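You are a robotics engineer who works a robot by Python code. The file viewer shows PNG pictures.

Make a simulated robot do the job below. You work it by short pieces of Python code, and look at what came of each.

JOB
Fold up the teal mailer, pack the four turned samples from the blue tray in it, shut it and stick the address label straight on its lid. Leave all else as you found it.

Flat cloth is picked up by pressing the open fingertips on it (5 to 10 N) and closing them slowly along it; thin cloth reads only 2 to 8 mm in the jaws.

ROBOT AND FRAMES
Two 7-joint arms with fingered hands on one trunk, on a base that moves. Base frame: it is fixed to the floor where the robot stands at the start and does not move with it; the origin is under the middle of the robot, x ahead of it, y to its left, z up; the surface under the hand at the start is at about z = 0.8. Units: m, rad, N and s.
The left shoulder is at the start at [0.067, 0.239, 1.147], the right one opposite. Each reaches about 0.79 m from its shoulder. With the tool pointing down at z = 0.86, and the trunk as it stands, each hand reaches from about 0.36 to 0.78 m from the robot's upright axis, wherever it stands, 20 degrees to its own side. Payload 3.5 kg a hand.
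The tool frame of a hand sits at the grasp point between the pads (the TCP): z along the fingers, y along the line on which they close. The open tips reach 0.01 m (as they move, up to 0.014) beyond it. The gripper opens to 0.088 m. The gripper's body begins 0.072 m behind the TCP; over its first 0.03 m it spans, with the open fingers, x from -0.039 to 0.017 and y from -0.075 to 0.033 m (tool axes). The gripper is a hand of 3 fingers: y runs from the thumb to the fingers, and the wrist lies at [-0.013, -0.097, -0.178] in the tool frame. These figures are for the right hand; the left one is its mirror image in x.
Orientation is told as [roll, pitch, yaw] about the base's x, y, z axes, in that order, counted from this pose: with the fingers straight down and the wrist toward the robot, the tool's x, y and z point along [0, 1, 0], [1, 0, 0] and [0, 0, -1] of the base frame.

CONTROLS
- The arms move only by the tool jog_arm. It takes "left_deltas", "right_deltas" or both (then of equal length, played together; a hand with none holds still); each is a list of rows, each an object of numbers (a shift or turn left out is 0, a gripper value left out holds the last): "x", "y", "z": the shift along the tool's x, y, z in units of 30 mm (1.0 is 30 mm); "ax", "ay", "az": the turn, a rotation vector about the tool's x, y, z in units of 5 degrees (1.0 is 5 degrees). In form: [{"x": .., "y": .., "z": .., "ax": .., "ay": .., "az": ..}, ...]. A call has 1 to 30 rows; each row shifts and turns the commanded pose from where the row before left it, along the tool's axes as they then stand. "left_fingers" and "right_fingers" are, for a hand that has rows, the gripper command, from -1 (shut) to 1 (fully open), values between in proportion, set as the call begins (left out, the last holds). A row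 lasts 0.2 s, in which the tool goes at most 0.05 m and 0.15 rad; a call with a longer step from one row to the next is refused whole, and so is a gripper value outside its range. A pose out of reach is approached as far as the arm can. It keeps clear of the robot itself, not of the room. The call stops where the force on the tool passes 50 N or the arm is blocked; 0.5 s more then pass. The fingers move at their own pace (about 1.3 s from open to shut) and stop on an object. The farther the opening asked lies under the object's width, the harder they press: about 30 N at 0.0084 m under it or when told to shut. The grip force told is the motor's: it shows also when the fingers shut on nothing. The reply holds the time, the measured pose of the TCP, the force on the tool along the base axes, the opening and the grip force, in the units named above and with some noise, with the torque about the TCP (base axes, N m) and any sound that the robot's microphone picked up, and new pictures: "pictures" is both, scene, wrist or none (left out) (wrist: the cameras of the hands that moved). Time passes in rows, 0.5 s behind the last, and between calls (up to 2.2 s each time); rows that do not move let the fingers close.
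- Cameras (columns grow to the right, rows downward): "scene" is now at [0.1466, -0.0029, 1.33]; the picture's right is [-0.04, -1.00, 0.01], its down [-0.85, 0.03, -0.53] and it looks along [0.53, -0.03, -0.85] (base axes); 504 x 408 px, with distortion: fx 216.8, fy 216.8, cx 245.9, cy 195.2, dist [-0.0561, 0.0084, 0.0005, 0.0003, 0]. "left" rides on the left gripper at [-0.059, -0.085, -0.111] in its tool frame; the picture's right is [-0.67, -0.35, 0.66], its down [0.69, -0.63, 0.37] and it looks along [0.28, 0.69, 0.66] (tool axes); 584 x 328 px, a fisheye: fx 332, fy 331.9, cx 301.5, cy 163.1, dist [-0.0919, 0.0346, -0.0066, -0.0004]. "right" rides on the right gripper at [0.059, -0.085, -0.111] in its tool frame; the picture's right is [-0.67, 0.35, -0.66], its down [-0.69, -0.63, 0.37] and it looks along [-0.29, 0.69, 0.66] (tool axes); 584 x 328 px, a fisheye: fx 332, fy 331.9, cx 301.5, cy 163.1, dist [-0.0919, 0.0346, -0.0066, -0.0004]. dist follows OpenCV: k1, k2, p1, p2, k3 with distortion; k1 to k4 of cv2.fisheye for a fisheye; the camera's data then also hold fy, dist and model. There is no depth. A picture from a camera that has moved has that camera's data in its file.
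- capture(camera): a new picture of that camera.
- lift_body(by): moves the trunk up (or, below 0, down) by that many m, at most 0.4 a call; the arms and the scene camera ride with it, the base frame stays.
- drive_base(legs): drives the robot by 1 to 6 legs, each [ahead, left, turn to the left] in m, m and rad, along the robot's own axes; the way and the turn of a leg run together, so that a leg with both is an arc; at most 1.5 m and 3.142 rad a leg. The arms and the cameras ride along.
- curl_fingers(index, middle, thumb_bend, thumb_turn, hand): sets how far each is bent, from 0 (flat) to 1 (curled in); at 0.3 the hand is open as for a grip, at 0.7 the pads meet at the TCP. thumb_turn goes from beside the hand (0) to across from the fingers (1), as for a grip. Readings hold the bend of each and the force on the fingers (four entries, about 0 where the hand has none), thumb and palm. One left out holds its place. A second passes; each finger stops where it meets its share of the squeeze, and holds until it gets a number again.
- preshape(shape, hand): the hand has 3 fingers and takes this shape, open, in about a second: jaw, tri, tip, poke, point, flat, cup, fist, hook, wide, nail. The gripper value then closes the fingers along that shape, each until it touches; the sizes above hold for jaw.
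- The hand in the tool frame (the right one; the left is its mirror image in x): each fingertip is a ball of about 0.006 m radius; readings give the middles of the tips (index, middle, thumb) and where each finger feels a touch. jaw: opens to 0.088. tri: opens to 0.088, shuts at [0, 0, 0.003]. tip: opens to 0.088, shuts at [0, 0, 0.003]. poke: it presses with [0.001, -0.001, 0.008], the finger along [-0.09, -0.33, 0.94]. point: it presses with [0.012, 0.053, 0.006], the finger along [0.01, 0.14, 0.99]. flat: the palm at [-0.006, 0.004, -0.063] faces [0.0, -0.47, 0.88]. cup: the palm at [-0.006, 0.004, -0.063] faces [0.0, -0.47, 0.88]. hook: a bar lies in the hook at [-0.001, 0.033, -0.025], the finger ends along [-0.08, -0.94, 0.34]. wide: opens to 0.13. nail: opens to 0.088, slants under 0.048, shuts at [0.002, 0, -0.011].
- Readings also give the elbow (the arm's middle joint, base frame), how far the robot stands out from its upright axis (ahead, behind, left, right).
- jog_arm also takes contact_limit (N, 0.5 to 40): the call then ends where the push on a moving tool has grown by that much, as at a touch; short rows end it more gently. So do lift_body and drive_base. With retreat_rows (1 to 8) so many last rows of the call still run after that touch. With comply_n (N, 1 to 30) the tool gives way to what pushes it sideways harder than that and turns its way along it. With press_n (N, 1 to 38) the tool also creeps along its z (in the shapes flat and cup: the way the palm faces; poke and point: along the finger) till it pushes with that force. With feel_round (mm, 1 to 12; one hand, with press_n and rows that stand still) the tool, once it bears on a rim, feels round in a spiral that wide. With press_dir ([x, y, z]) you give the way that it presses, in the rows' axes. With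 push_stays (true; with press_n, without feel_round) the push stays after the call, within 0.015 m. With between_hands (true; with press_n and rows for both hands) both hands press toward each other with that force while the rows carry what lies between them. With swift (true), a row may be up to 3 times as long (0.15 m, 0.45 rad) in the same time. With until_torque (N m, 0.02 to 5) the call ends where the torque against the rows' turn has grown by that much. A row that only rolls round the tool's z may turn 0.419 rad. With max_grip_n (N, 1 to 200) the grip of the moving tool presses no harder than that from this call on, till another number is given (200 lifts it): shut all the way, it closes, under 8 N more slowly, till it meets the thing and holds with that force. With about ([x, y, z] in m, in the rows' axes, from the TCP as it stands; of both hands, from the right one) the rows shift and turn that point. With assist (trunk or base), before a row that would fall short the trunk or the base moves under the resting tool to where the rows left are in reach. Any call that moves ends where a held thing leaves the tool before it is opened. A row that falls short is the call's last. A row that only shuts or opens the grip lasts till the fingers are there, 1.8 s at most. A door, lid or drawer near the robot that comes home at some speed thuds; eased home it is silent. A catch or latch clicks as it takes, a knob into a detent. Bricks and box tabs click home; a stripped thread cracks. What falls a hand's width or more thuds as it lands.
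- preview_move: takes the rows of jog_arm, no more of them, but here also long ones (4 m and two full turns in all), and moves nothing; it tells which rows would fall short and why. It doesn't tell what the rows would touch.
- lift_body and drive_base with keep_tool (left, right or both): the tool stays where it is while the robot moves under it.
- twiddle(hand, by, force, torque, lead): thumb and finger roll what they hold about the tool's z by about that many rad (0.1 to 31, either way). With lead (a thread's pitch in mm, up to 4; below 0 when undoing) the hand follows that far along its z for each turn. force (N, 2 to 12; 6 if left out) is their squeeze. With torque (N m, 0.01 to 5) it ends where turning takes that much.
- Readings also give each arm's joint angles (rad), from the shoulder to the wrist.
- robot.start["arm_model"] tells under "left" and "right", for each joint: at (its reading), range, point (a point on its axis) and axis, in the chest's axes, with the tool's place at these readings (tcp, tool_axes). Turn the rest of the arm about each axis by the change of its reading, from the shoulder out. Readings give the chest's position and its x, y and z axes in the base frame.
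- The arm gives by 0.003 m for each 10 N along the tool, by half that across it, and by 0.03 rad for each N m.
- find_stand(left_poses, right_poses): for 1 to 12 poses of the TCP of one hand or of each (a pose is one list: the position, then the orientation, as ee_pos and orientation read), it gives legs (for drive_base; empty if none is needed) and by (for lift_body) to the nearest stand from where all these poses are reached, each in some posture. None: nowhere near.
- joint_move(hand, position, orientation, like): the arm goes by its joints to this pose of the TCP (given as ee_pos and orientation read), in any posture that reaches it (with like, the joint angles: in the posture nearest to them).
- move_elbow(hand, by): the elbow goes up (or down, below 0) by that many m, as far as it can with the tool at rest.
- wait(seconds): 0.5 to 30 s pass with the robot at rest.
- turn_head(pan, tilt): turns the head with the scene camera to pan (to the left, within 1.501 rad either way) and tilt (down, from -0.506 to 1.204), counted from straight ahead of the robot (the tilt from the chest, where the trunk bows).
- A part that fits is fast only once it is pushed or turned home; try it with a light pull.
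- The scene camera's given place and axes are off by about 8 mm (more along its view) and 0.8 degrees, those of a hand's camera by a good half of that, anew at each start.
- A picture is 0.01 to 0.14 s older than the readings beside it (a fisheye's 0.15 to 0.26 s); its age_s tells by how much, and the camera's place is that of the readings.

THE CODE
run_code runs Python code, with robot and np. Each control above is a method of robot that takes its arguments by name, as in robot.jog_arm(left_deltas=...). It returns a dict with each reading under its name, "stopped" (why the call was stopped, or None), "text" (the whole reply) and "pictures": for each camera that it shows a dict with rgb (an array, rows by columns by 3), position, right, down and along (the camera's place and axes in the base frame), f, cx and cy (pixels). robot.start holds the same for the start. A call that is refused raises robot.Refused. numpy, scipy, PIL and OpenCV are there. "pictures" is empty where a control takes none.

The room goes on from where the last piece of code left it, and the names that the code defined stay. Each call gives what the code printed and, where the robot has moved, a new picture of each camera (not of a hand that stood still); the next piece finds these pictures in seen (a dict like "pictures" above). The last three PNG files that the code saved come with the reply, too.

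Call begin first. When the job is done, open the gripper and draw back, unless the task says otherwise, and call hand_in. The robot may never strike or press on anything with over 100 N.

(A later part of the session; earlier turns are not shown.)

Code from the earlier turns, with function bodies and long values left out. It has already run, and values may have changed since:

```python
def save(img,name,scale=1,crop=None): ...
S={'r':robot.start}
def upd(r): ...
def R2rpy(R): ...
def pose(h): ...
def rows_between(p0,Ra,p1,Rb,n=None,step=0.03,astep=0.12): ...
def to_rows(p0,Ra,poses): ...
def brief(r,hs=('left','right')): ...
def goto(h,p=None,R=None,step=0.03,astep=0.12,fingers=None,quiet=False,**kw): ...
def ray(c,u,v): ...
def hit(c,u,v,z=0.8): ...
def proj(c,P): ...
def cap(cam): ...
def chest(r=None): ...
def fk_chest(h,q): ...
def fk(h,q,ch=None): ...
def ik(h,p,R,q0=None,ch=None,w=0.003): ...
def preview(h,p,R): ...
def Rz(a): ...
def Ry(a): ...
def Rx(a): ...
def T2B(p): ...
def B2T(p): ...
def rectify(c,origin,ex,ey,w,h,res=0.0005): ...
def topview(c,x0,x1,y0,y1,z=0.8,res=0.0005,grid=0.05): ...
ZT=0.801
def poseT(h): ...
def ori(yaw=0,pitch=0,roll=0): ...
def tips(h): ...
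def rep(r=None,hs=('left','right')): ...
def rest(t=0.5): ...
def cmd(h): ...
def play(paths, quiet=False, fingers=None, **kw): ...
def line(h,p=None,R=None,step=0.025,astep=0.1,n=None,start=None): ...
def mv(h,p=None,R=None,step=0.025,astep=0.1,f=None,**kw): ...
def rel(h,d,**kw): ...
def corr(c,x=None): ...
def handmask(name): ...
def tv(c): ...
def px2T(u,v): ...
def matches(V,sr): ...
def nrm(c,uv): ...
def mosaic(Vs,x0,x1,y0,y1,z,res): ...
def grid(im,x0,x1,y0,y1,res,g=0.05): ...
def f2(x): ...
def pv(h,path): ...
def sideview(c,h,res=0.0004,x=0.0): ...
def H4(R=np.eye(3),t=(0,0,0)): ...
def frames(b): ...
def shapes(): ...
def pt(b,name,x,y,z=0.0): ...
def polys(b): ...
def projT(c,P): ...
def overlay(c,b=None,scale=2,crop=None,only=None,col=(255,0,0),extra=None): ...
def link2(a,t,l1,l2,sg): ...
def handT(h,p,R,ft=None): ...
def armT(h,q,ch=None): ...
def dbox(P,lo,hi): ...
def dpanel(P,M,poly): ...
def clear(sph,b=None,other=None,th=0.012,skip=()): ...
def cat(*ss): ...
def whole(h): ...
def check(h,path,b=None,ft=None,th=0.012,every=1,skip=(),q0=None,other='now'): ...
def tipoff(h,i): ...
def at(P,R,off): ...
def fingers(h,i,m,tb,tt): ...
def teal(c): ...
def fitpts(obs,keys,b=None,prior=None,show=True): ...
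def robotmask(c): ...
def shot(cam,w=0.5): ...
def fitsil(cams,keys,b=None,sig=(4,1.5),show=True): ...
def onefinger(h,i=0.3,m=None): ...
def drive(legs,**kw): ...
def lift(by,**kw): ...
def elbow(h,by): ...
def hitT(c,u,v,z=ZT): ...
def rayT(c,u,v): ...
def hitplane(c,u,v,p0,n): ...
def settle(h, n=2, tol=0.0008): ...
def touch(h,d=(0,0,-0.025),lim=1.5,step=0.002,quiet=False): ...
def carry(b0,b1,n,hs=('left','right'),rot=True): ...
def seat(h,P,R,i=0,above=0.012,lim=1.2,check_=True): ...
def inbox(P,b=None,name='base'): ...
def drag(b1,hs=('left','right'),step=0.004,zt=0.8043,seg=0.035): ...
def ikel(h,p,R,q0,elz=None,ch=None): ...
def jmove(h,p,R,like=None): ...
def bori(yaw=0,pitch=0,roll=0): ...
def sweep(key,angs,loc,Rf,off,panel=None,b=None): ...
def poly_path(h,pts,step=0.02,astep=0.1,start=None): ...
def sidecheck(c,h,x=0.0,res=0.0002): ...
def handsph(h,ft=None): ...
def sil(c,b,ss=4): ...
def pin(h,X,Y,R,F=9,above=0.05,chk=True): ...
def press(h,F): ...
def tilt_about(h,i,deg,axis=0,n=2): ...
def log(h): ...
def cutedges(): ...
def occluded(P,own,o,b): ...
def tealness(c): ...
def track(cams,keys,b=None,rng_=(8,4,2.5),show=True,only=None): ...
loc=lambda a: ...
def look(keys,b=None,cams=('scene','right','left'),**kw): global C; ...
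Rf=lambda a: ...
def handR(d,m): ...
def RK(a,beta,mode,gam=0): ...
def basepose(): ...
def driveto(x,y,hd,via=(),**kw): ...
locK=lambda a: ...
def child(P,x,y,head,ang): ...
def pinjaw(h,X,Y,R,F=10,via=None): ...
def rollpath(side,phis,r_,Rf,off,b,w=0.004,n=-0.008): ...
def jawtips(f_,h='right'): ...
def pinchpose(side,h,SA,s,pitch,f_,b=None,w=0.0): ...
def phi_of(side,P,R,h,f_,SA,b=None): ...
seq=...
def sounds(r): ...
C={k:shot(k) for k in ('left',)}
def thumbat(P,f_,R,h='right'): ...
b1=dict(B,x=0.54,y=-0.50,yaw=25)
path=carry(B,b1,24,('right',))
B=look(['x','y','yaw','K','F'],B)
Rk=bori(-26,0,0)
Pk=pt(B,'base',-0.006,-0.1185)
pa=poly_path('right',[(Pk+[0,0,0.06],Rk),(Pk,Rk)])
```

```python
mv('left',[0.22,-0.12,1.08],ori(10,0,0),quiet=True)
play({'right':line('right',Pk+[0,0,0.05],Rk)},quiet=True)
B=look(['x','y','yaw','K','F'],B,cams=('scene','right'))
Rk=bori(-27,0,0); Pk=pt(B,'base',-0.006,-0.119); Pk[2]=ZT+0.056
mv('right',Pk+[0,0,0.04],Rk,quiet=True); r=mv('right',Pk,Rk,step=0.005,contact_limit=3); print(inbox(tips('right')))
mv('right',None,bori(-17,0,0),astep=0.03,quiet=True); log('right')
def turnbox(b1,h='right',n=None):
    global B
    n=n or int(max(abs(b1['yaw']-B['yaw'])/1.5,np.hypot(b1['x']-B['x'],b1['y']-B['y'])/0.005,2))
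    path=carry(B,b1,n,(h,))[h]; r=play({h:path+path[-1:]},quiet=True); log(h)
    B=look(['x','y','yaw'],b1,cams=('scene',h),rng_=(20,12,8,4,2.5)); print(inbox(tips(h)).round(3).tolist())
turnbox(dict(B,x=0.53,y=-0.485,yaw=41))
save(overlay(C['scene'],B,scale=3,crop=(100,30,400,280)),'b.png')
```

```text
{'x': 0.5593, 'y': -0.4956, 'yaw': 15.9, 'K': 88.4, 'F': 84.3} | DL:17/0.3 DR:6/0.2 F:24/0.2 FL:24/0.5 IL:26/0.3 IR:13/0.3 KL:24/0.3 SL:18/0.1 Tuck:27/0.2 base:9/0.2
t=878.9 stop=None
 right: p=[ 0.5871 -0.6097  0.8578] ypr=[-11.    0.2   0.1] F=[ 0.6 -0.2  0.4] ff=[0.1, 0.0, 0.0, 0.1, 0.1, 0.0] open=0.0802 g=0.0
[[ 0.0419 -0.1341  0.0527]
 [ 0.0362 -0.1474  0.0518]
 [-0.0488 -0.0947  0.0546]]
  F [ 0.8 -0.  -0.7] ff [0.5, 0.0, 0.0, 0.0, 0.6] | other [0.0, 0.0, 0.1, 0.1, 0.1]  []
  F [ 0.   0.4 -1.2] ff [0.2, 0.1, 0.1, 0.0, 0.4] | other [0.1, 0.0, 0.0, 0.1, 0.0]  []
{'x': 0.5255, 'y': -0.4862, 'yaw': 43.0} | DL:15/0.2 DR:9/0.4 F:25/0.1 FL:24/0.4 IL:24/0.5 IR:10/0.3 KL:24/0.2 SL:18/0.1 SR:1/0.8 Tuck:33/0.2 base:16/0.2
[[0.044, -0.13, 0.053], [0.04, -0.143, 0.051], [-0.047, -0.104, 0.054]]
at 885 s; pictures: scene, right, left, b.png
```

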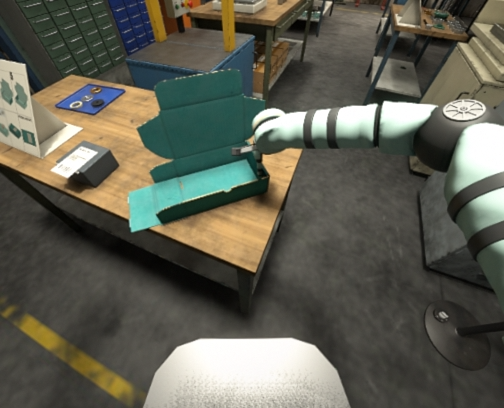

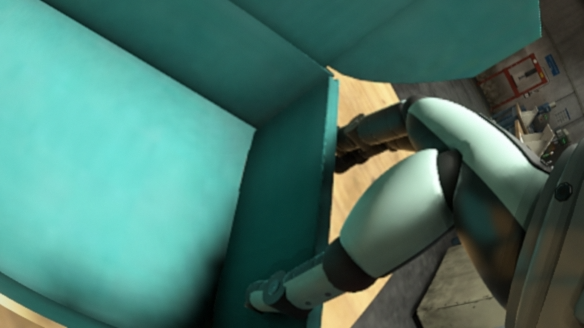

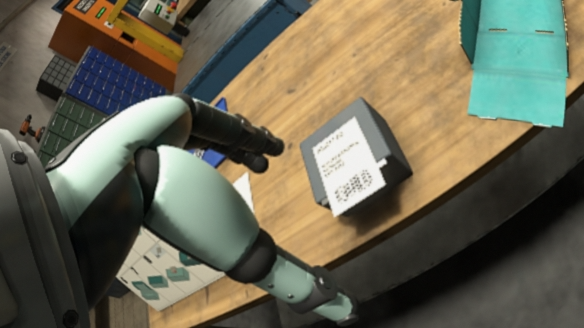

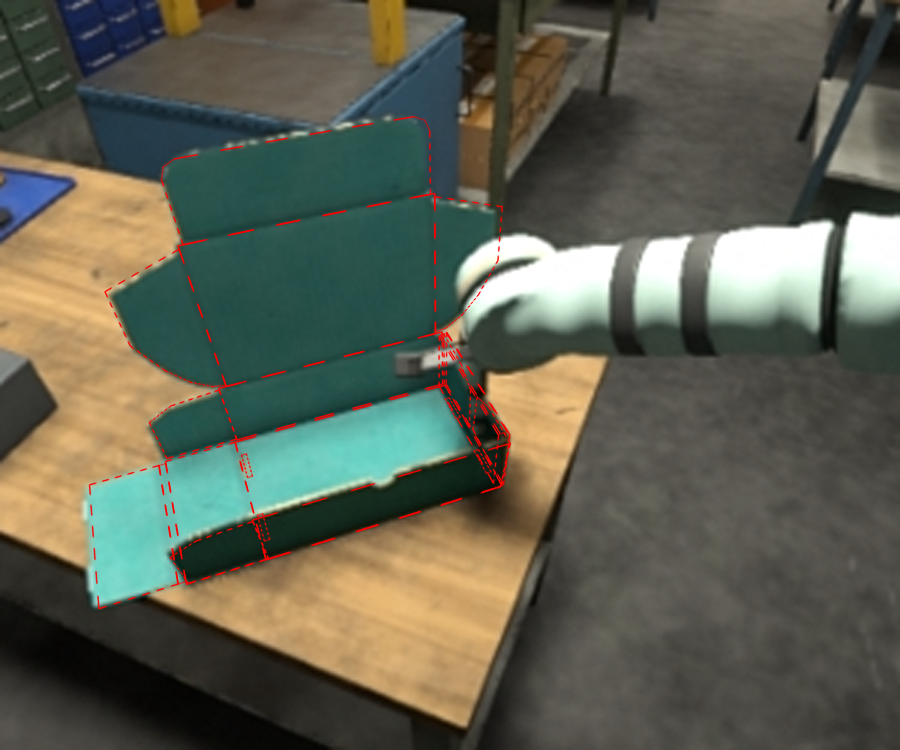

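```python
b1=dict(B,x=0.455,y=-0.455,yaw=90); print(pv('right',carry(B,b1,25,('right',))['right']))
turnbox(dict(B,x=0.49,y=-0.47,yaw=67))
turnbox(dict(B,x=0.455,y=-0.455,yaw=90))
save(overlay(C['scene'],B,scale=3,crop=(50,30,400,300)),'b.png')
```

```text
every row is in reach
  F [ 0.1  0.3 -1.1] ff [0.2, 0.0, 0.0, 0.0, 0.4] | other [0.0, 0.0, 0.1, 0.0, 0.0]  []
{'x': 0.4878, 'y': -0.4732, 'yaw': 67.5} | DL:17/0.4 DR:20/0.4 F:24/0.0 FL:24/0.4 IL:24/0.9 IR:17/0.5 KL:23/0.4 SL:18/0.1 Tuck:36/0.2 base:17/0.3
[[0.045, -0.132, 0.053], [0.043, -0.145, 0.052], [-0.049, -0.104, 0.055]]
  F [-0.2  0.1  0. ] ff [0.2, 0.0, 0.0, 0.1, 0.4] | other [0.0, 0.1, 0.1, 0.0, 0.0]  []
{'x': 0.4562, 'y': -0.4509, 'yaw': 88.4} | DL:12/0.5 DR:21/0.2 F:22/0.1 FL:24/0.4 IL:25/0.8 IR:25/0.4 KL:22/0.4 SL:9/0.1 Tuck:30/0.2 base:24/0.2
[[0.047, -0.131, 0.054], [0.044, -0.144, 0.052], [-0.048, -0.104, 0.054]]
at 896 s; pictures: scene, right, b.png
```

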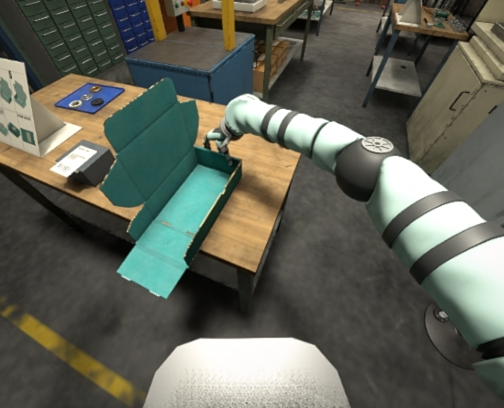

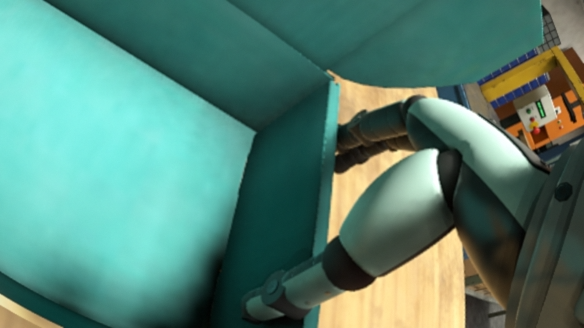

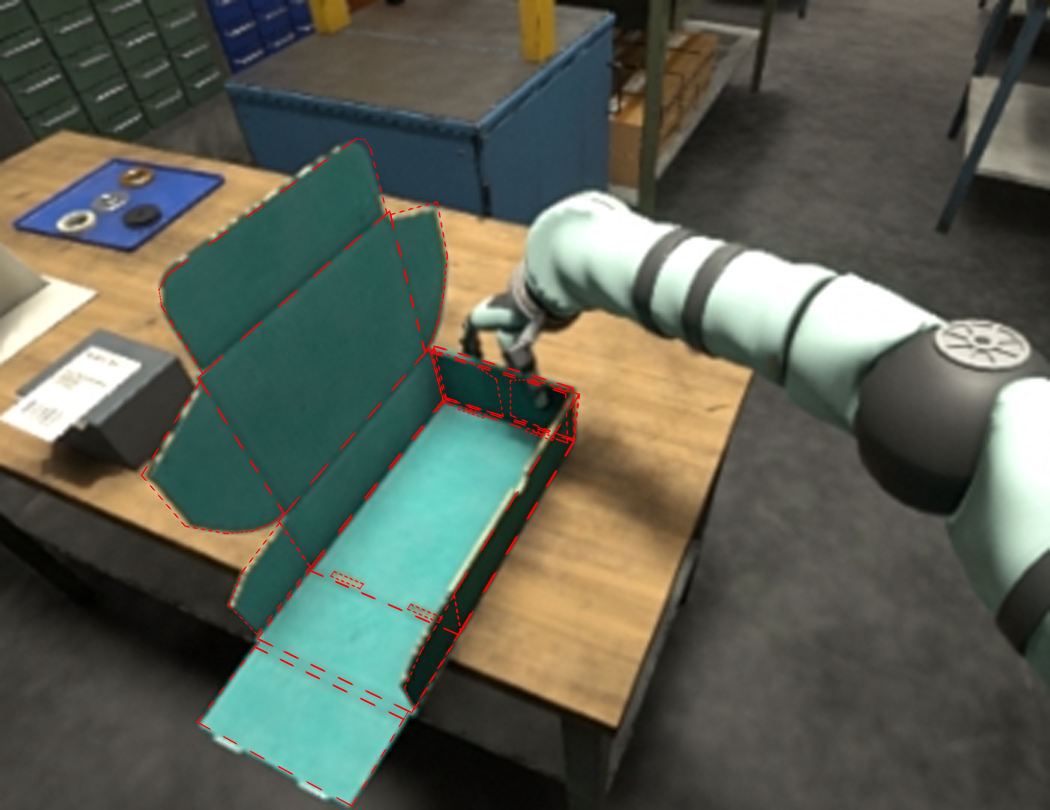

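```python
mv('right',None,bori(-26,0,0),astep=0.04,quiet=True); rel('right',[0,0,0.06],step=0.012,quiet=True); mv('right',[0.52,-0.68,1.0],ori(45,0,0),quiet=True)
driveto(0.06,-0.96,57,via=[(0.0,-0.96,23)]); upd(robot.turn_head(pan=-0.05,tilt=0.75)); rep()
upd(robot.preshape(shape='point',hand='left')); rest(1.0)
B=look(['x','y','yaw','K','F'],B,cams=('scene',),rng_=(10,6,4,2.5))
print(S['r']['left_joint angles'],S['r']['right_joint angles'],S['r']['left_fingertips'])
RR=bori(55,-2,0); P=pt(B,'base',-0.005,-0.025); P[2]=ZT+0.019
pl=poly_path('right',[(P+[0,0,0.12],RR),(P,RR)]); qR=check('right',pl,B,every=2,th=0.02); print(pv('right',pl))
Rh=cat(handT('right',P,RR),armT('right',qR))
offL=tipoff('left',0)
angs=np.array(list(np.arange(-10,127,8))+[130])
pK,bK=sweep('KL',angs,(0.062,-0.040,-0.0075),lambda a:bori(-np.interp(a,[0,120],[105,85]),-25,0),offL)
paK=poly_path('left',[(pK[0][0]+[-0.05,0.01,0.02],pK[0][1]),pK[0]])
q=check('left',paK,B,every=2,th=0.02,other=Rh); q=check('left',pK,bK,th=0.02,q0=q,other=Rh); print(pv('left',paK))
```

```text
base [ 0.0577 -0.9583] 56.8 None
t=908.4 stop=None
 left: p=[-0.1283 -0.288   1.0806] ypr=[44.2  0.1 -0.1] F=[ 0.4 -0.   0.3] ff=[0.0, 0.1, 0.0, 0.1, 0.0, 0.1] open=0.0872 g=0.0
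 right: p=[ 0.4355 -0.5802  0.9997] ypr=[79.4  0.   0.2] F=[-0.5  0.6  0.5] ff=[0.1, 0.0, 0.0, 0.1, 0.0, 0.1] open=0.0832 g=0.0
{'x': 0.4564, 'y': -0.452, 'yaw': 88.4, 'K': 88.8, 'F': 84.6} | DL:21/0.3 DR:1/1.4 F:20/0.1 FL:24/0.4 IL:26/0.8 IR:10/0.4 KL:24/0.4 SL:18/0.1 Tuck:30/0.2 base:13/0.3
[0.965, 2.075, -0.846, 1.602, 2.522, -1.103, -0.066] [1.946, 1.141, -1.632, 2.012, 1.562, -1.082, 1.361] [[-0.0114, 0.0484, 0.0018], [0.0079, -0.0061, -0.0481], [-0.015, 0.0252, -0.022]]
right ikerr 0.0033 q [ 1.49  0.27 -1.11  0.2   2.48 -1.46 -1.09] {'table': (10, 'thumb2', 17), 'base': (8, 'thumb2', 17)}
every row is in reach
left ikerr 0.0 q [ 1.07  0.78 -0.85  0.85  2.65 -1.23 -1.17] {'KL': (11, 'index2', 23)}
left ikerr 0.0001 q [ 1.33  0.91 -1.53  1.5   2.   -0.06 -0.54] {'KL': (0, 'index2', 2)}
every row is in reach
at 912 s; pictures: scene, right, left
```

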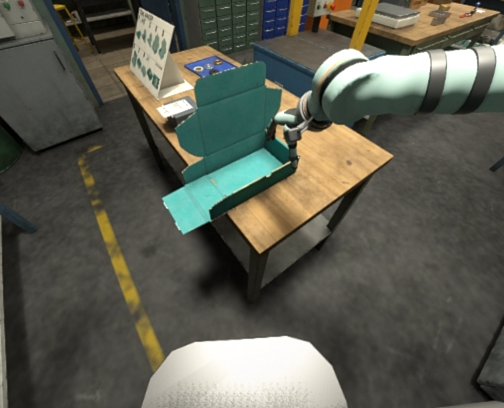

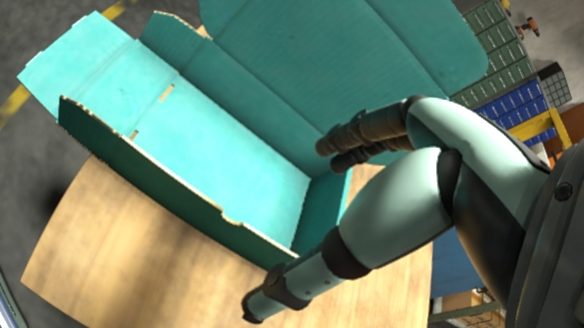

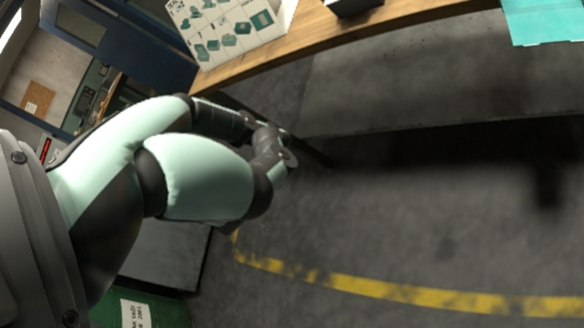

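```python
driveto(0.085,-0.915,57)
B=look(['x','y','yaw','K','F'],B,cams=('scene','right'))
pinjaw('right',-0.005,-0.025,bori(50,-2,0))
B=look(['x','y','yaw','K','F'],B,cams=('scene','right'))
pK,bK=sweep('KL',angs,(0.062,-0.040,-0.0075),lambda a:bori(-np.interp(a,[0,120],[105,85]),-25,0),offL)
paK=poly_path('left',[(pK[0][0]+[-0.05,0.01,0.02],pK[0][1]),pK[0]])
q=check('left',paK,B,every=2,th=0.02); q=check('left',pK,bK,th=0.02,q0=q)
play({'left':paK+paK[-1:]*2},quiet=True); print(inbox(tips('left')[0],name='KL'),S['r']['left_joint angles'])
for i0,i in ((1,6),(7,12),(13,18)):
    r=play({'left':pK[i0:i+1]+[pK[i]]*2},quiet=True); print(bK[i]['KL'],end=''); log('left')
    if r['stopped'] or 'short' in r['text']: break
play({'left':pK[17:9:-1]},quiet=True); rel('left',[-0.04,0,0.03],quiet=True)
b=look(['x','y','yaw','K','KL','F','FL'],dict(B,KL=92),rng_=(10,6,4,2.5))
save(overlay(C['scene'],b,scale=4,crop=(110,80,360,270)),'b.png')
```

```text
base [ 0.0878 -0.9165] 56.9 None
{'x': 0.4551, 'y': -0.454, 'yaw': 88.4, 'K': 88.3, 'F': 87.8} | DL:21/0.6 DR:3/0.8 F:41/0.4 FL:45/0.6 IL:44/0.4 IR:31/0.4 KL:47/0.4 SL:27/0.1 Tuck:39/0.2 base:35/0.3
right ikerr 0.0001 q [ 1.34  0.67 -1.22  1.08  2.25 -1.09 -0.7 ] {}
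t=920.0 stop=stopped in row 7 (right hand): the force on the tool changed by as much as was asked; the commanded pose now lies on the row's line, as far along as the tool got
 right: p=[ 0.4812 -0.46    0.8114] ypr=[138.3  -2.1   0. ] F=[-0.1 -0.5  1.4] ff=[0.1, 0.0, 0.0, 0.1, 1.1, 0.1] open=0.0832 g=0.1
  !right_touch: [-, -, [0.0004, -0.0512, 0.007]]
t=922.5 stop=None
 right: p=[ 0.4803 -0.4584  0.8096] ypr=[138.5  -1.9  -0.1] F=[ 0.4 -1.3  6.5] ff=[0.0, 2.4, 0.1, 0.1, 4.2, 0.0] open=0.0851 g=0.1
  !right_touch: [-, [-0.0083, 0.0531, 0.0088], [0.0005, -0.0514, 0.0057]]
[0.1, 4.8, 0.0, 0.0, 3.3, 0.0]
{'x': 0.4558, 'y': -0.45, 'yaw': 89.4, 'K': 88.8, 'F': 85.7} | DL:15/0.8 DR:14/0.3 F:20/0.5 FL:24/0.2 IL:26/0.5 KL:33/0.3 SL:26/0.1 Tuck:34/0.2 base:20/0.3
left ikerr 0.0 q [ 0.95  0.97 -0.92  1.24  2.63 -0.98 -1.17] {'KL': (11, 'index2', 22)}
left ikerr 0.0001 q [ 1.49  0.98 -1.82  1.73  2.31  0.25 -0.88] {'KL': (0, 'index2', 0)}
[ 0.0594 -0.039  -0.0172] [0.862, 0.911, -0.726, 1.258, 2.461, -1.07, -1.047]
38.0  F [-1.2  0.6 -0.2] ff [1.0, 0.1, 0.0, 0.1, 0.0] | other [0.0, 5.4, 0.0, 0.0, 4.1]  []
86.0  F [-1.   1.   0.5] ff [0.4, 0.0, 0.0, 0.0, 0.0] | other [0.0, 5.2, 0.1, 0.0, 4.1]  []
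130.0  F [-0.7 -0.9 -1. ] ff [1.0, 0.0, 0.0, 0.0, 0.1] | other [0.0, 4.4, 0.0, 0.1, 5.4]  []
{'x': 0.4566, 'y': -0.4516, 'yaw': 88.5, 'K': 87.2, 'KL': 90.8, 'F': 86.0, 'FL': 0.6} | DL:14/0.4 DR:35/0.2 F:21/0.5 FL:43/0.3 IL:30/0.6 IR:16/0.4 KL:33/0.4 SL:24/0.1 SR:8/0.1 Tuck:67/0.2 base:23/0.2
at 942 s; pictures: scene, right, left, b.png
```

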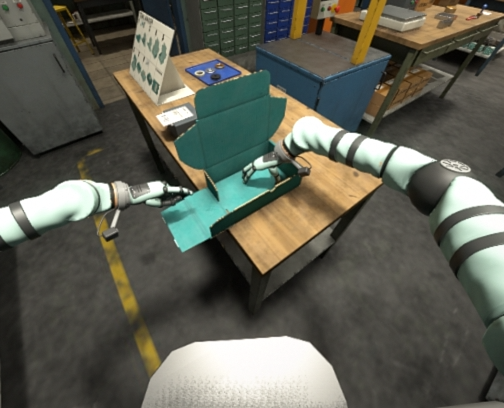

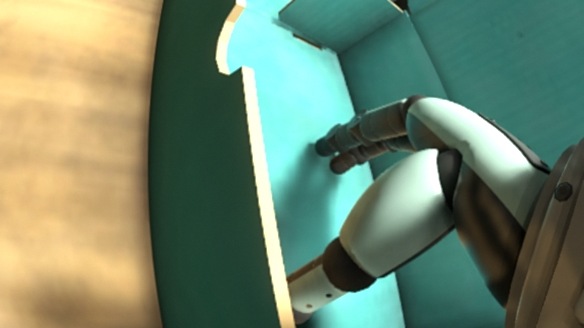

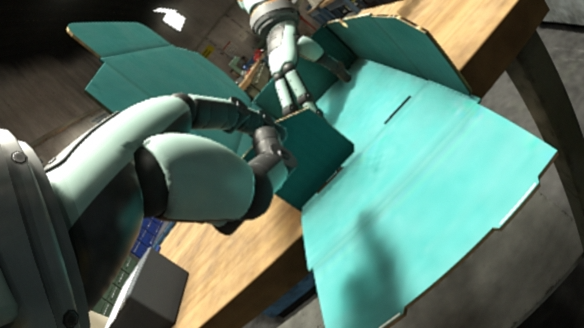

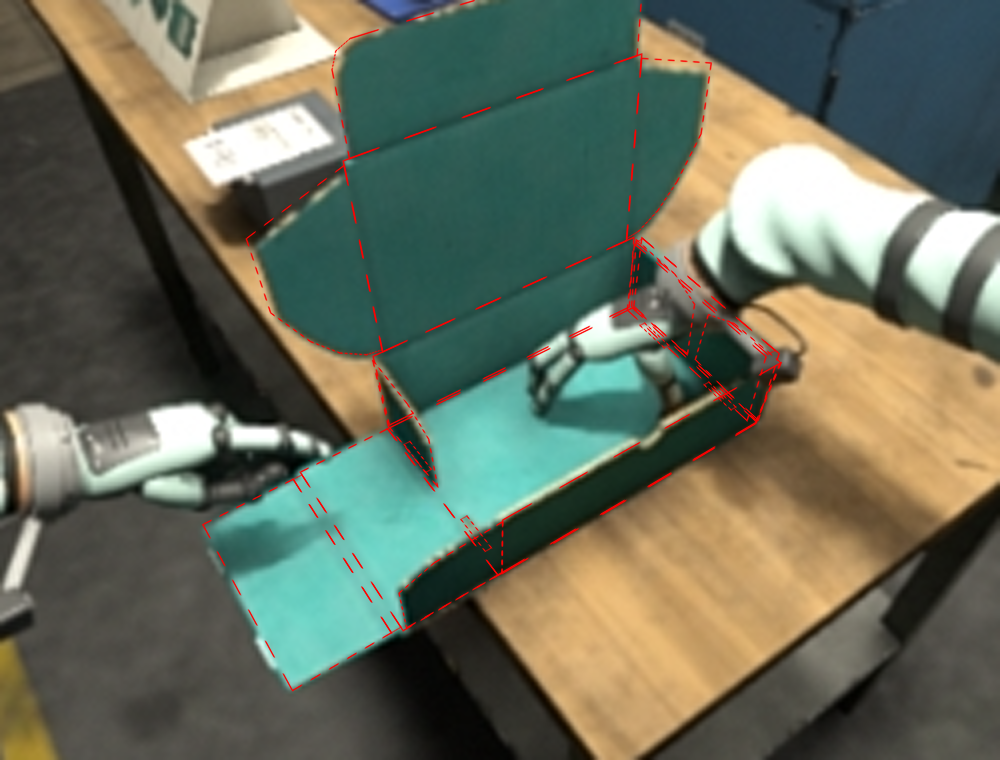

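```python
B=dict(b)
pF,bF=sweep('FL',angs,(0.062,0.040,-0.0075),lambda a:bori(-np.interp(a,[0,120],[68,88]),-20,0),offL)
cur=cmd('left')
pa=poly_path('left',[(cur[0]+[-0.03,0,0.06],cur[1]),(pF[0][0]+[-0.02,-0.015,0.07],pF[0][1]),(pF[0][0]+[-0.005,-0.015,0.0],pF[0][1]),pF[0]])
q=check('left',pa,B,every=2,th=0.015); check('left',pF,bF,th=0.015,q0=q); t=pv('left',pa+pF); print(t)
if t.startswith('every'):
    play({'left':pa+pa[-1:]},quiet=True)
    r=play({'left':pF[1:]+pF[-1:]*3},quiet=True); log('left')
    play({'left':pF[-2:10:-1]},quiet=True); rel('left',[-0.05,0,0.06],quiet=True)
    b=look(['x','y','yaw','K','KL','F','FL'],dict(b,FL=92),rng_=(10,6,4,2.5))
    save(overlay(C['scene'],b,scale=4,crop=(110,80,360,270)),'b.png')
```

```text
left ikerr 0.0176 q [-0.11 -0.32 -0.14  2.38  0.77 -1.62 -0.22] {'FL': (11, 'index2', 16)}
left ikerr 0.0 q [ 0.48 -0.14  0.08  1.84  1.14 -1.75 -0.26] {'FL': (-2, 'index2', 6), 'KL': (7, 'middle1', 17)}
left hand would fall short: row 10, 11, 12 (row 10: joint 4 at its end (1 is at the shoulder); short by 0.004 m and 0.017 rad; another posture of the arm reaches the last pose; with assist the robot looks for a place from which the rows are in reach)
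at 944 s; pictures: scene
```

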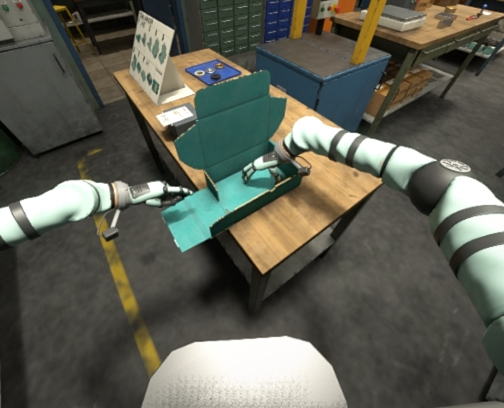

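```python
print(S['r']['left_joint angles'],B2T(S['r']['left_elbow']))
for yw,pi in ((78,-15),(80,-5),(72,0),(85,-15)):
    pF,bF=sweep('FL',angs,(0.063,0.040,-0.0075),lambda a:bori(-np.interp(a,[0,120],[yw,88]),np.interp(a,[0,60],[pi,-15]),0),offL)
    pa=poly_path('left',[(cur[0]+[-0.035,0,0.01],cur[1]),(pF[0][0]+[-0.025,0.0,0.045],pF[0][1]),(pF[0][0]+[-0.003,-0.005,0.0],pF[0][1]),pF[0]])
    q=check('left',pa,B,every=1,th=0.015); check('left',pF,bF,th=0.015,q0=q); t=pv('left',pa+pF); print(yw,pi,t[:120])
    if t.startswith('every'): break
```

```text
[0.833, 1.246, -0.972, 1.901, 2.046, -0.384, -0.681] [-0.2029 -0.4621  1.0537]
left ikerr 0.0006 q [ 0.43  0.85 -0.67  2.36  0.84 -1.16  0.71] {'FL': (11, 'index2', 12)}
left ikerr 0.0 q [ 0.82  0.75 -0.78  1.85  1.23 -0.95  0.28] {'FL': (-2, 'index2', 6), 'KL': (6, 'middle1', 17)}
78 -15 every row is in reach
at 946 s; pictures: scene
```

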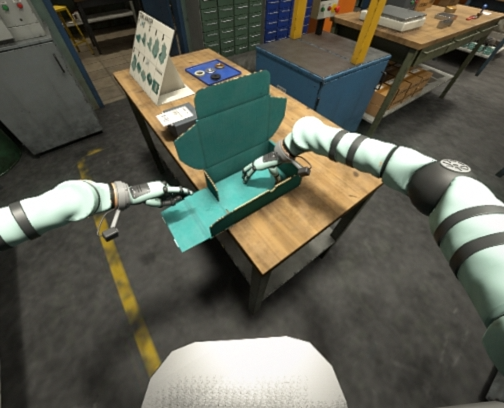

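```python
play({'left':pa+pa[-1:]},quiet=True); print(inbox(tips('left')[0],name='FL'))
r=play({'left':pF[1:]+pF[-1:]*3},quiet=True); log('left')
play({'left':pF[-2:10:-1]},quiet=True); rel('left',[-0.05,0,0.06],quiet=True)
b=look(['x','y','yaw','K','KL','F','FL'],dict(b,FL=92),rng_=(10,6,4,2.5))
save(overlay(C['scene'],b,scale=4,crop=(110,80,360,270)),'b.png'); save(overlay(C['left'],b),'a.png')
```

```text
[ 0.0592  0.0414 -0.0189]
  F [-0.3  0.3  0.1] ff [0.8, 0.0, 0.1, 0.0, 0.1] | other [0.0, 4.7, 0.1, 0.0, 5.4]  []
{'x': 0.4573, 'y': -0.4531, 'yaw': 88.5, 'K': 86.4, 'KL': 88.1, 'F': 86.8, 'FL': 89.3} | DL:13/0.2 DR:24/0.2 F:21/0.3 FL:42/0.4 IL:28/0.5 IR:10/0.3 KL:36/0.3 SL:22/0.7 Tuck:55/0.3 base:11/0.1
at 960 s; pictures: scene, left, b.png, a.png
```

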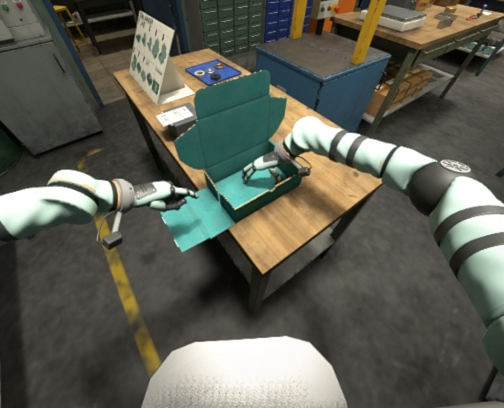

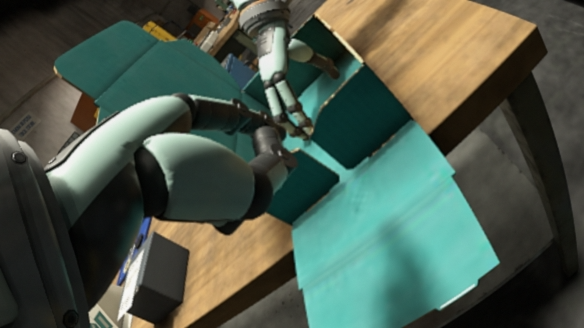

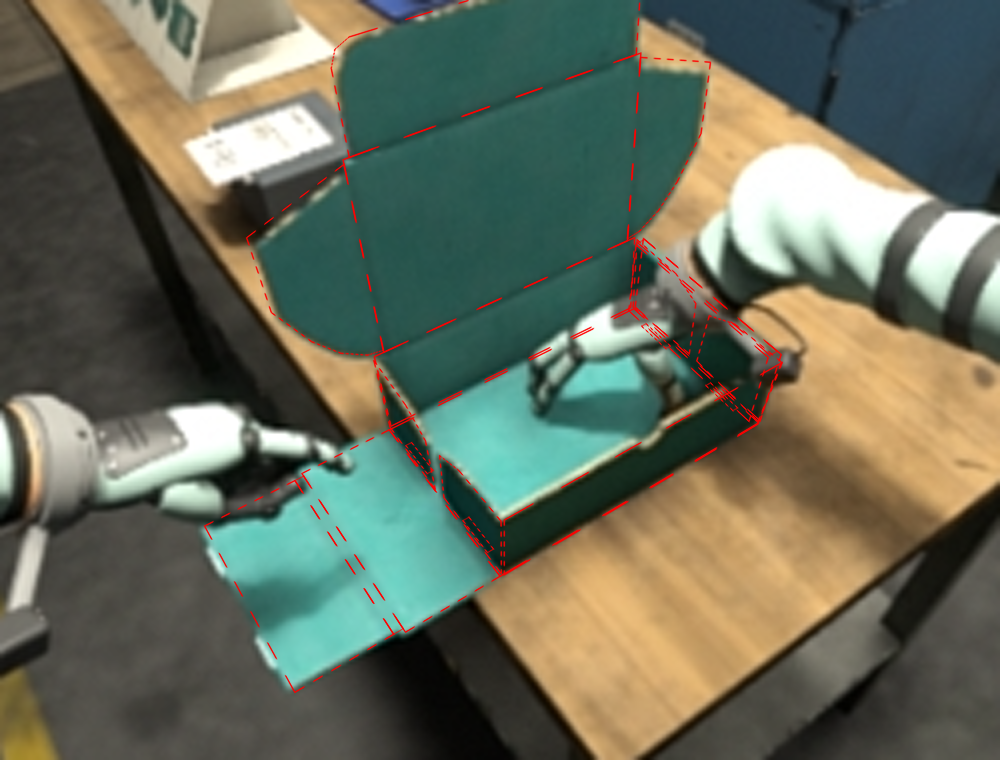

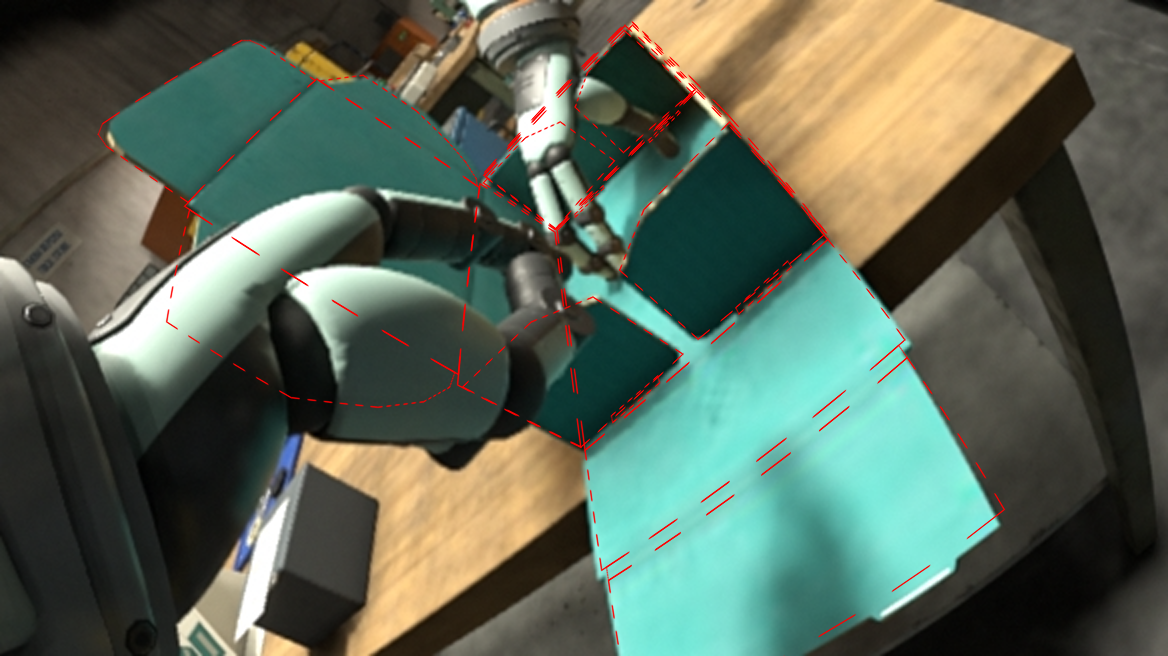

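```python
B=dict(b)
rel('left',[-0.08,0.02,0.02],quiet=True)
upd(robot.preshape(shape='flat',hand='left')); rest(1.0); offL=tipoff('left',1); print(offL)
angs=np.arange(-8,91,7)
pS,bS=sweep('SL',angs,(0.063,-0.004,-0.008),lambda a:bori(-88,np.interp(a,[0,30,90],[-60,-45,-20]),0),offL)
pa=poly_path('left',[(pS[0][0]+[-0.12,0.01,0.06],pS[0][1]),(pS[0][0]+[-0.12,0.01,-0.035],pS[0][1]),(pS[0][0]+[-0.02,0,-0.015],pS[0][1]),pS[0]])
q=check('left',pa,B,every=2,th=0.015); check('left',pS,bS,th=0.015,q0=q); print(len(pa),pv('left',pa)); print(S['r']['left_joint angles'])
```

```text
[ 0.0088  0.0884 -0.016 ]
left ikerr 0.0002 q [ 0.24  0.29 -0.17  1.18  2.61 -1.15 -1.79] {'SL': (10, 'middle2', 20), 'TL': (13, 'middle2', 20)}
left ikerr 0.0001 q [ 0.57  0.92 -0.65  1.98  1.31 -0.76  0.02] {'SL': (1, 'middle2', 0), 'TL': (3, 'middle2', 0), 'IL': (2, 'index1', 0), 'FL': (9, 'middle2', 14), 'KL': (4, 'middle2', 14)}
21 every row is in reach
[0.831, 1.663, -0.922, 2.278, 1.677, -0.414, -0.014]
at 967 s; pictures: scene, left
```

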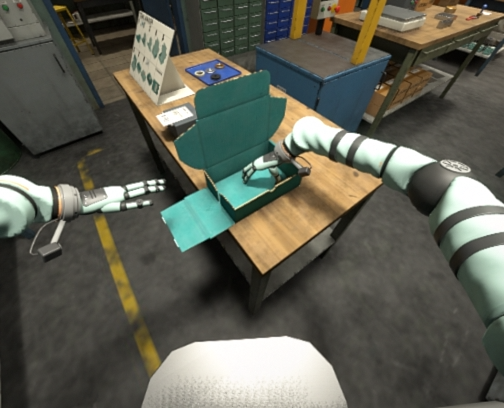

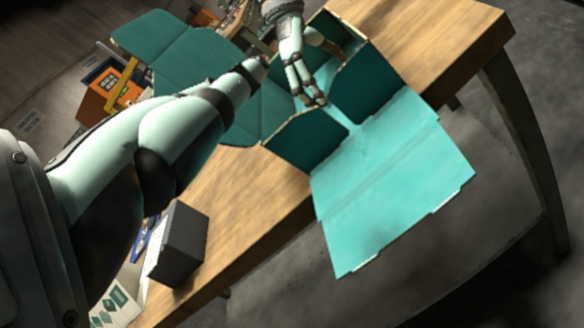

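```python
play({'left':pa+pa[-1:]},quiet=True); print(inbox(tips('left')[1],name='SL'))
for i0,i in ((1,3),(4,6),(7,9),(10,11),(12,12),(13,13),(14,14)):
    r=play({'left':pS[i0:i+1]+[pS[i]]*2},quiet=True); print(bS[i]['SL'],end=''); log('left')
    if r['stopped'] or 'short' in r['text'] or r['left_finger forces'][1]>3.5: break
b=look(['x','y','yaw','K','SL'],dict(B,SL=bS[i]['SL']),rng_=(10,6,4,2.5))
save(overlay(C['scene'],b,scale=4,crop=(110,80,360,270)),'b.png')
```

```text
[ 0.0609 -0.0032 -0.0191]
13.0  F [ 0.2 -0.1 -2. ] ff [0.1, 1.4, 0.0, 0.0, 0.0] | other [0.0, 4.6, 0.0, 0.0, 5.0]  []
34.0  F [-1.6 -0.3 -2. ] ff [0.1, 2.6, 0.0, 0.1, 0.0] | other [0.0, 4.8, 0.1, 0.0, 4.2]  []
55.0  F [-2.  -0.7 -1.3] ff [0.0, 2.1, 0.1, 0.0, 0.1] | other [0.1, 4.8, 0.1, 0.1, 4.4]  []
69.0  F [-1.4 -0.5 -1.2] ff [0.0, 1.8, 0.0, 0.0, 0.0] | other [0.0, 5.6, 0.0, 0.1, 4.2]  []
76.0  F [-0.7  0.4 -0.6] ff [0.1, 1.4, 0.0, 0.1, 0.0] | other [0.0, 5.8, 0.0, 0.0, 3.8]  []
83.0  F [-0.4 -0.1  0. ] ff [0.0, 1.3, 0.0, 0.0, 0.1] | other [0.0, 3.6, 0.0, 0.1, 5.3]  []
90.0  F [-2.4 -0.   0.7] ff [0.0, 1.6, 0.1, 0.1, 0.0] | other [0.1, 8.3, 0.0, 0.0, 1.5]  []
{'x': 0.4594, 'y': -0.4525, 'yaw': 88.8, 'K': 87.0, 'SL': 87.9} | DL:18/0.3 DR:13/0.5 F:20/0.4 FL:10/0.5 IL:30/0.3 IR:5/0.2 KL:10/0.5 SL:23/0.7 Tuck:70/0.3 base:8/0.1
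at 984 s; pictures: scene, left, b.png
```

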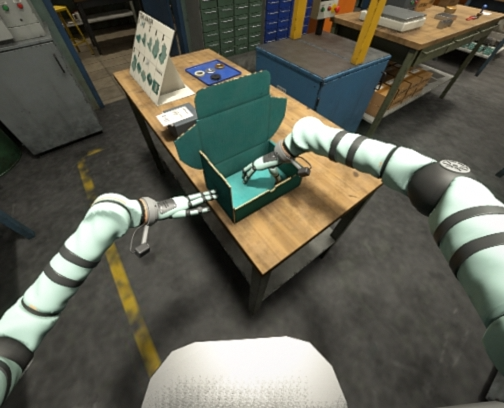

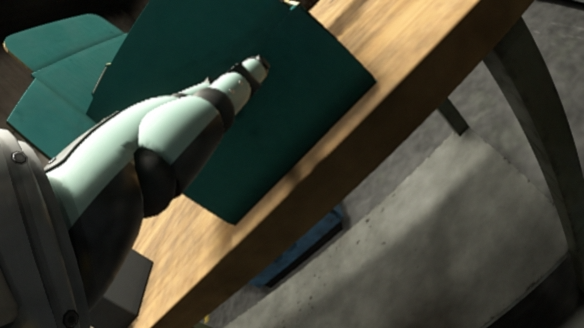

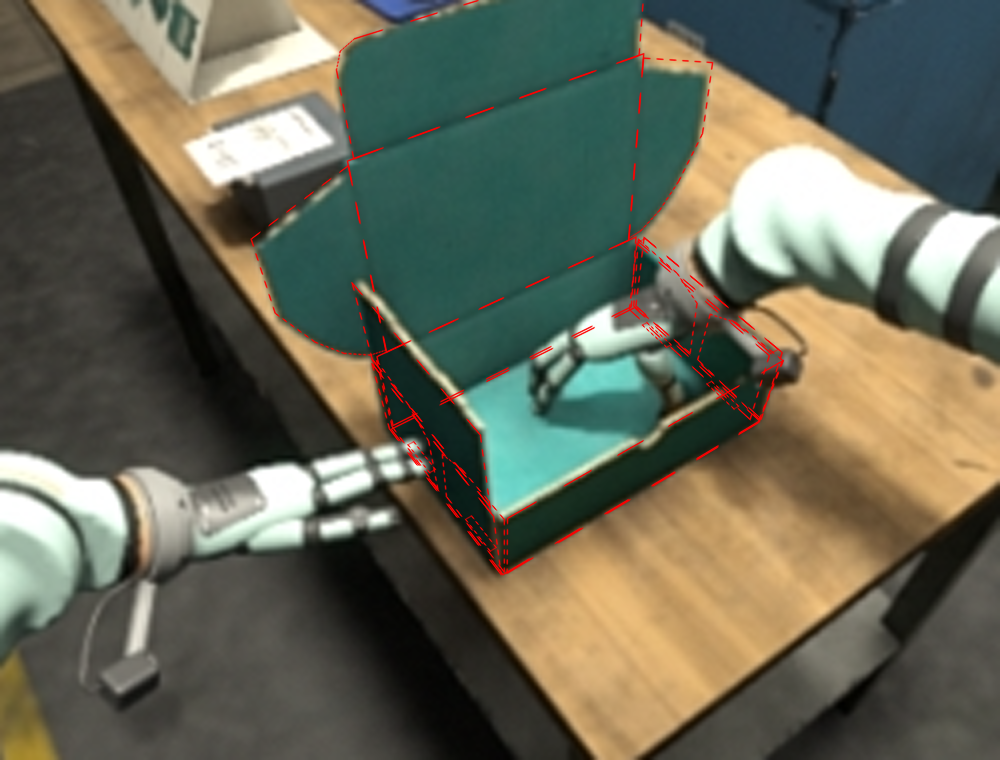

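```python
B=dict(B,x=b['x'],y=b['y'],yaw=b['yaw'],SL=89)
back,_=sweep('SL',[85,75,65,55],(0.063,-0.004,-0.008),bori(-88,-22,0),offL)
play({'left':back},quiet=True)
b=look(['SL'],dict(B,SL=64),rng_=(14,8,4,2.5))
up,bu=sweep('SL',np.arange(b['SL']-8,86,6),(0.052,-0.004,-0.008),bori(-88,-22,0),offL,panel='IL')
phis=np.arange(0,121,10)
pI,bI=rollpath('L',phis,0.052,lambda ph:bori(-88,np.interp(ph,[0,60,120],[-22,-10,18]),0),offL,B,w=-0.004)
pa=poly_path('left',[(up[0][0]+[-0.015,0,-0.02],up[0][1]),up[0]])
q=check('left',pa,b,th=0.015); q=check('left',up+pI,bu+bI,th=0.015,q0=q); t=pv('left',pa+up+pI); print(t)
if t.startswith('every'):
    play({'left':pa+up[1:]+pI[:1]*3},quiet=True); log('left')
    for i0,i in ((1,3),(4,6),(7,8),(9,10),(11,12)):
        r=play({'left':pI[i0:i+1]+[pI[i]]*2},quiet=True); print(phis[i],end=''); log('left')
        if r['stopped'] or 'short' in r['text'] or r['left_finger forces'][1]>5: break
    b=look(['x','y','yaw','SL','IL'],bI[i],rng_=(10,6,4,2.5))
    save(overlay(C['scene'],b,scale=4,crop=(110,80,360,270)),'b.png')
```

```text
{'SL': 62.0} | DL:23/0.5 DR:15/0.2 F:20/0.5 FL:28/0.2 IL:24/0.3 IR:3/0.2 KL:29/0.2 SL:26/0.4 Tuck:37/0.6 base:7/0.6
left ikerr 0.0 q [ 0.24  0.84 -0.18  2.14  1.56 -1.06 -0.15] {}
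left ikerr 0.0 q [ 1.13  0.6  -0.79  1.66  1.68 -1.84  0.66] {'IL': (-3, 'middle2', 16)}
every row is in reach
  F [-0.5  0.2  0.9] ff [0.0, 0.4, 0.0, 0.1, 0.1] | other [0.0, 2.7, 0.0, 0.1, 6.3]  []
30  F [ 0.1 -0.8  0.4] ff [0.0, 1.4, 0.0, 0.1, 0.0] | other [0.0, 4.9, 0.0, 0.1, 4.0]  []
60  F [-1.   1.   1.1] ff [0.0, 1.7, 0.0, 0.0, 0.1] | other [0.0, 3.2, 0.1, 0.1, 5.8]  []
80  F [-0.2  0.6  2.9] ff [0.0, 1.9, 0.1, 0.0, 0.0] | other [0.0, 4.8, 0.0, 0.1, 5.2]  []
100  F [0.4 0.3 1.7] ff [0.1, 1.6, 0.1, 0.0, 0.0] | other [0.0, 3.7, 0.0, 0.0, 5.5]  []
120  F [1.4 0.  1.3] ff [0.1, 1.7, 0.0, 0.0, 0.0] | other [0.0, 4.2, 0.0, 0.0, 5.3]  []
{'x': 0.4548, 'y': -0.4539, 'yaw': 88.1, 'SL': 90.3, 'IL': 29.9} | DL:6/0.9 DR:28/0.4 F:16/0.3 FL:31/0.3 IL:21/0.1 IR:13/0.2 KL:23/0.5 SL:20/0.6 Tuck:18/0.5
at 1000 s; pictures: scene, left, b.png
```

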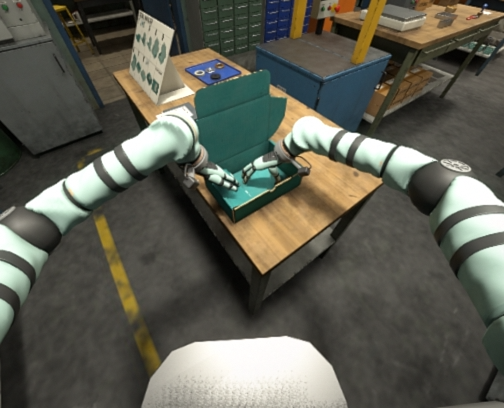

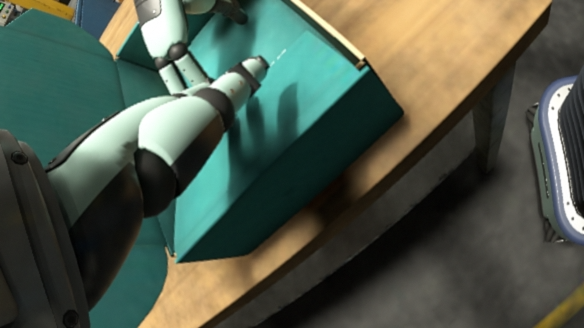

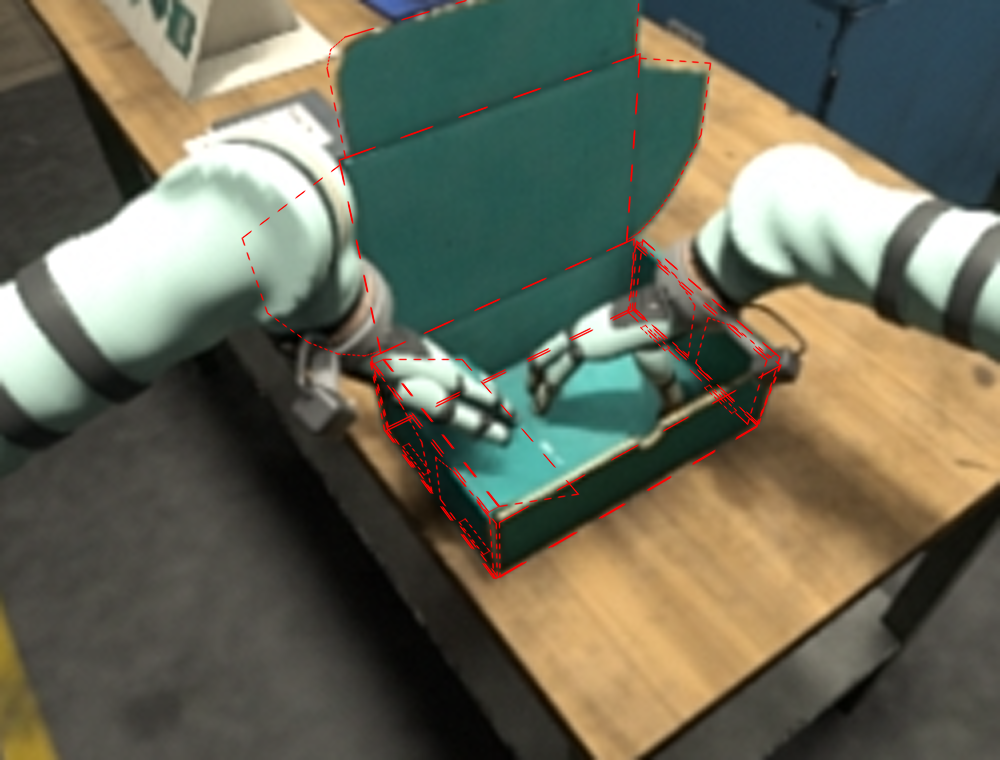

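```python
play({'left':pI[-2:6:-1]},quiet=True); rel('left',[-0.02,0,0.05],quiet=True); rel('left',[-0.1,-0.02,0.02],quiet=True)
upd(robot.preshape(shape='jaw',hand='left')); rest(0.5); mv('left',f=0.1,quiet=True,max_grip_n=12); rest(0.8); print(S['r']['left_fingertips'])
B=look(['x','y','yaw','SL','TL'],dict(B,SL=68,TL=70,IL=10),rng_=(14,8,4,2.5))
PQ=[pinchpose('L','left',SA,s,pi,0.1) for SA,s,pi in seq]
pa=poly_path('left',[(PQ[0][0]+[-0.03,0,0.03],PQ[0][1]),PQ[0]])
q=check('left',pa,B,every=2,th=0.015); q=check('left',PQ,dict(B,SL=88,TL=90,IL=90),th=0.015,q0=q); t=pv('left',pa+PQ); print(t)
if t.startswith('every'):
    play({'left':pa+pa[-1:]},quiet=True); log('left')
    for i in range(1,8):
        r=play({'left':line('left',*PQ[i],step=0.005,astep=0.05)+[PQ[i]]*2},quiet=True); print(seq[i],end=''); log('left')
        if r['stopped'] or 'short' in r['text'] or max(r['left_finger forces'])>9: break
    print(S['r']['left_joint angles'],inbox(tips('left')))
    c=shot('right'); save(c['rgb'],'a.png',4,crop=(200,0,440,140))
```

```text
[[-0.0052, 0.0298, 0.0032], [0.0089, 0.0307, 0.0036], [-0.0001, -0.0312, 0.002]]
{'x': 0.4614, 'y': -0.4521, 'yaw': 89.4, 'SL': 63.6, 'TL': 74.6} | DL:21/0.3 DR:21/0.2 F:18/0.4 FL:5/0.4 IL:30/0.2 IR:12/0.3 KL:10/0.6 SL:20/0.5 SR:2/0.2 Tuck:48/0.4 base:7/0.9
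left ikerr 0.0001 q [ 0.34  0.25 -0.11  1.78  1.79 -0.91 -0.89] {'SL': (5, 'thumb2', 11), 'TL': (11, 'thumb2', 10), 'IL': (4, 'middle2', 11)}
left ikerr 0.0001 q [ 0.87  0.33 -0.46  1.58  1.29 -1.65  0.27] {'SL': (1, 'thumb2', 3), 'FL': (5, 'thumb2', 8), 'KL': (4, 'thumb2', 7), 'TL': (6, 'thumb2', 7), 'IL': (11, 'thumb2', 3)}
every row is in reach
  F [ 0.6 -0.4  0.6] ff [0.0, 0.1, 0.1, 0.0, 0.1] | other [0.0, 3.7, 0.0, 0.1, 6.2]  []
(68, 0.062, -52)  F [-0.3  0.2 -0.5] ff [0.0, 0.0, 0.1, 0.0, 0.4] | other [0.0, 2.5, 0.0, 0.0, 7.2]  []
(78, 0.062, -42)  F [-0.3 -0.5 -0.7] ff [0.0, 0.0, 0.1, 0.0, 0.7] | other [0.0, 4.1, 0.0, 0.0, 5.9]  []
(88, 0.062, -30)  F [-1.9 -0.2  0.2] ff [0.0, 0.0, 0.0, 0.1, 1.7] | other [0.0, 4.7, 0.0, 0.1, 5.0]  []
(88, 0.058, -20)  F [-2.3 -0.1  1.4] ff [0.0, 1.0, 0.0, 0.1, 2.0] | other [0.0, 3.7, 0.1, 0.1, 6.0]  []
(88, 0.053, -10)  F [-1.8  0.1  2.5] ff [0.0, 1.1, 0.0, 0.0, 2.8] | other [0.0, 3.6, 0.0, 0.0, 5.8]  []
(88, 0.046, -3)  F [-3.8  0.1  3.9] ff [0.2, 1.3, 0.1, 0.0, 3.8] | other [0.0, 5.3, 0.0, 0.0, 4.3]  []
(88, 0.038, 0)  F [-3.6 -0.3  5.1] ff [0.1, 1.9, 0.1, 0.0, 5.0] | other [0.1, 3.5, 0.1, 0.0, 5.9]  []
[0.918, 0.421, -0.562, 1.606, 1.337, -1.557, 0.316] [[-0.0039  0.0693  0.0381]
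 [ 0.0103  0.069   0.038 ]
 [ 0.0012  0.1304  0.0379]]
at 1025 s; pictures: scene, left, a.png
```

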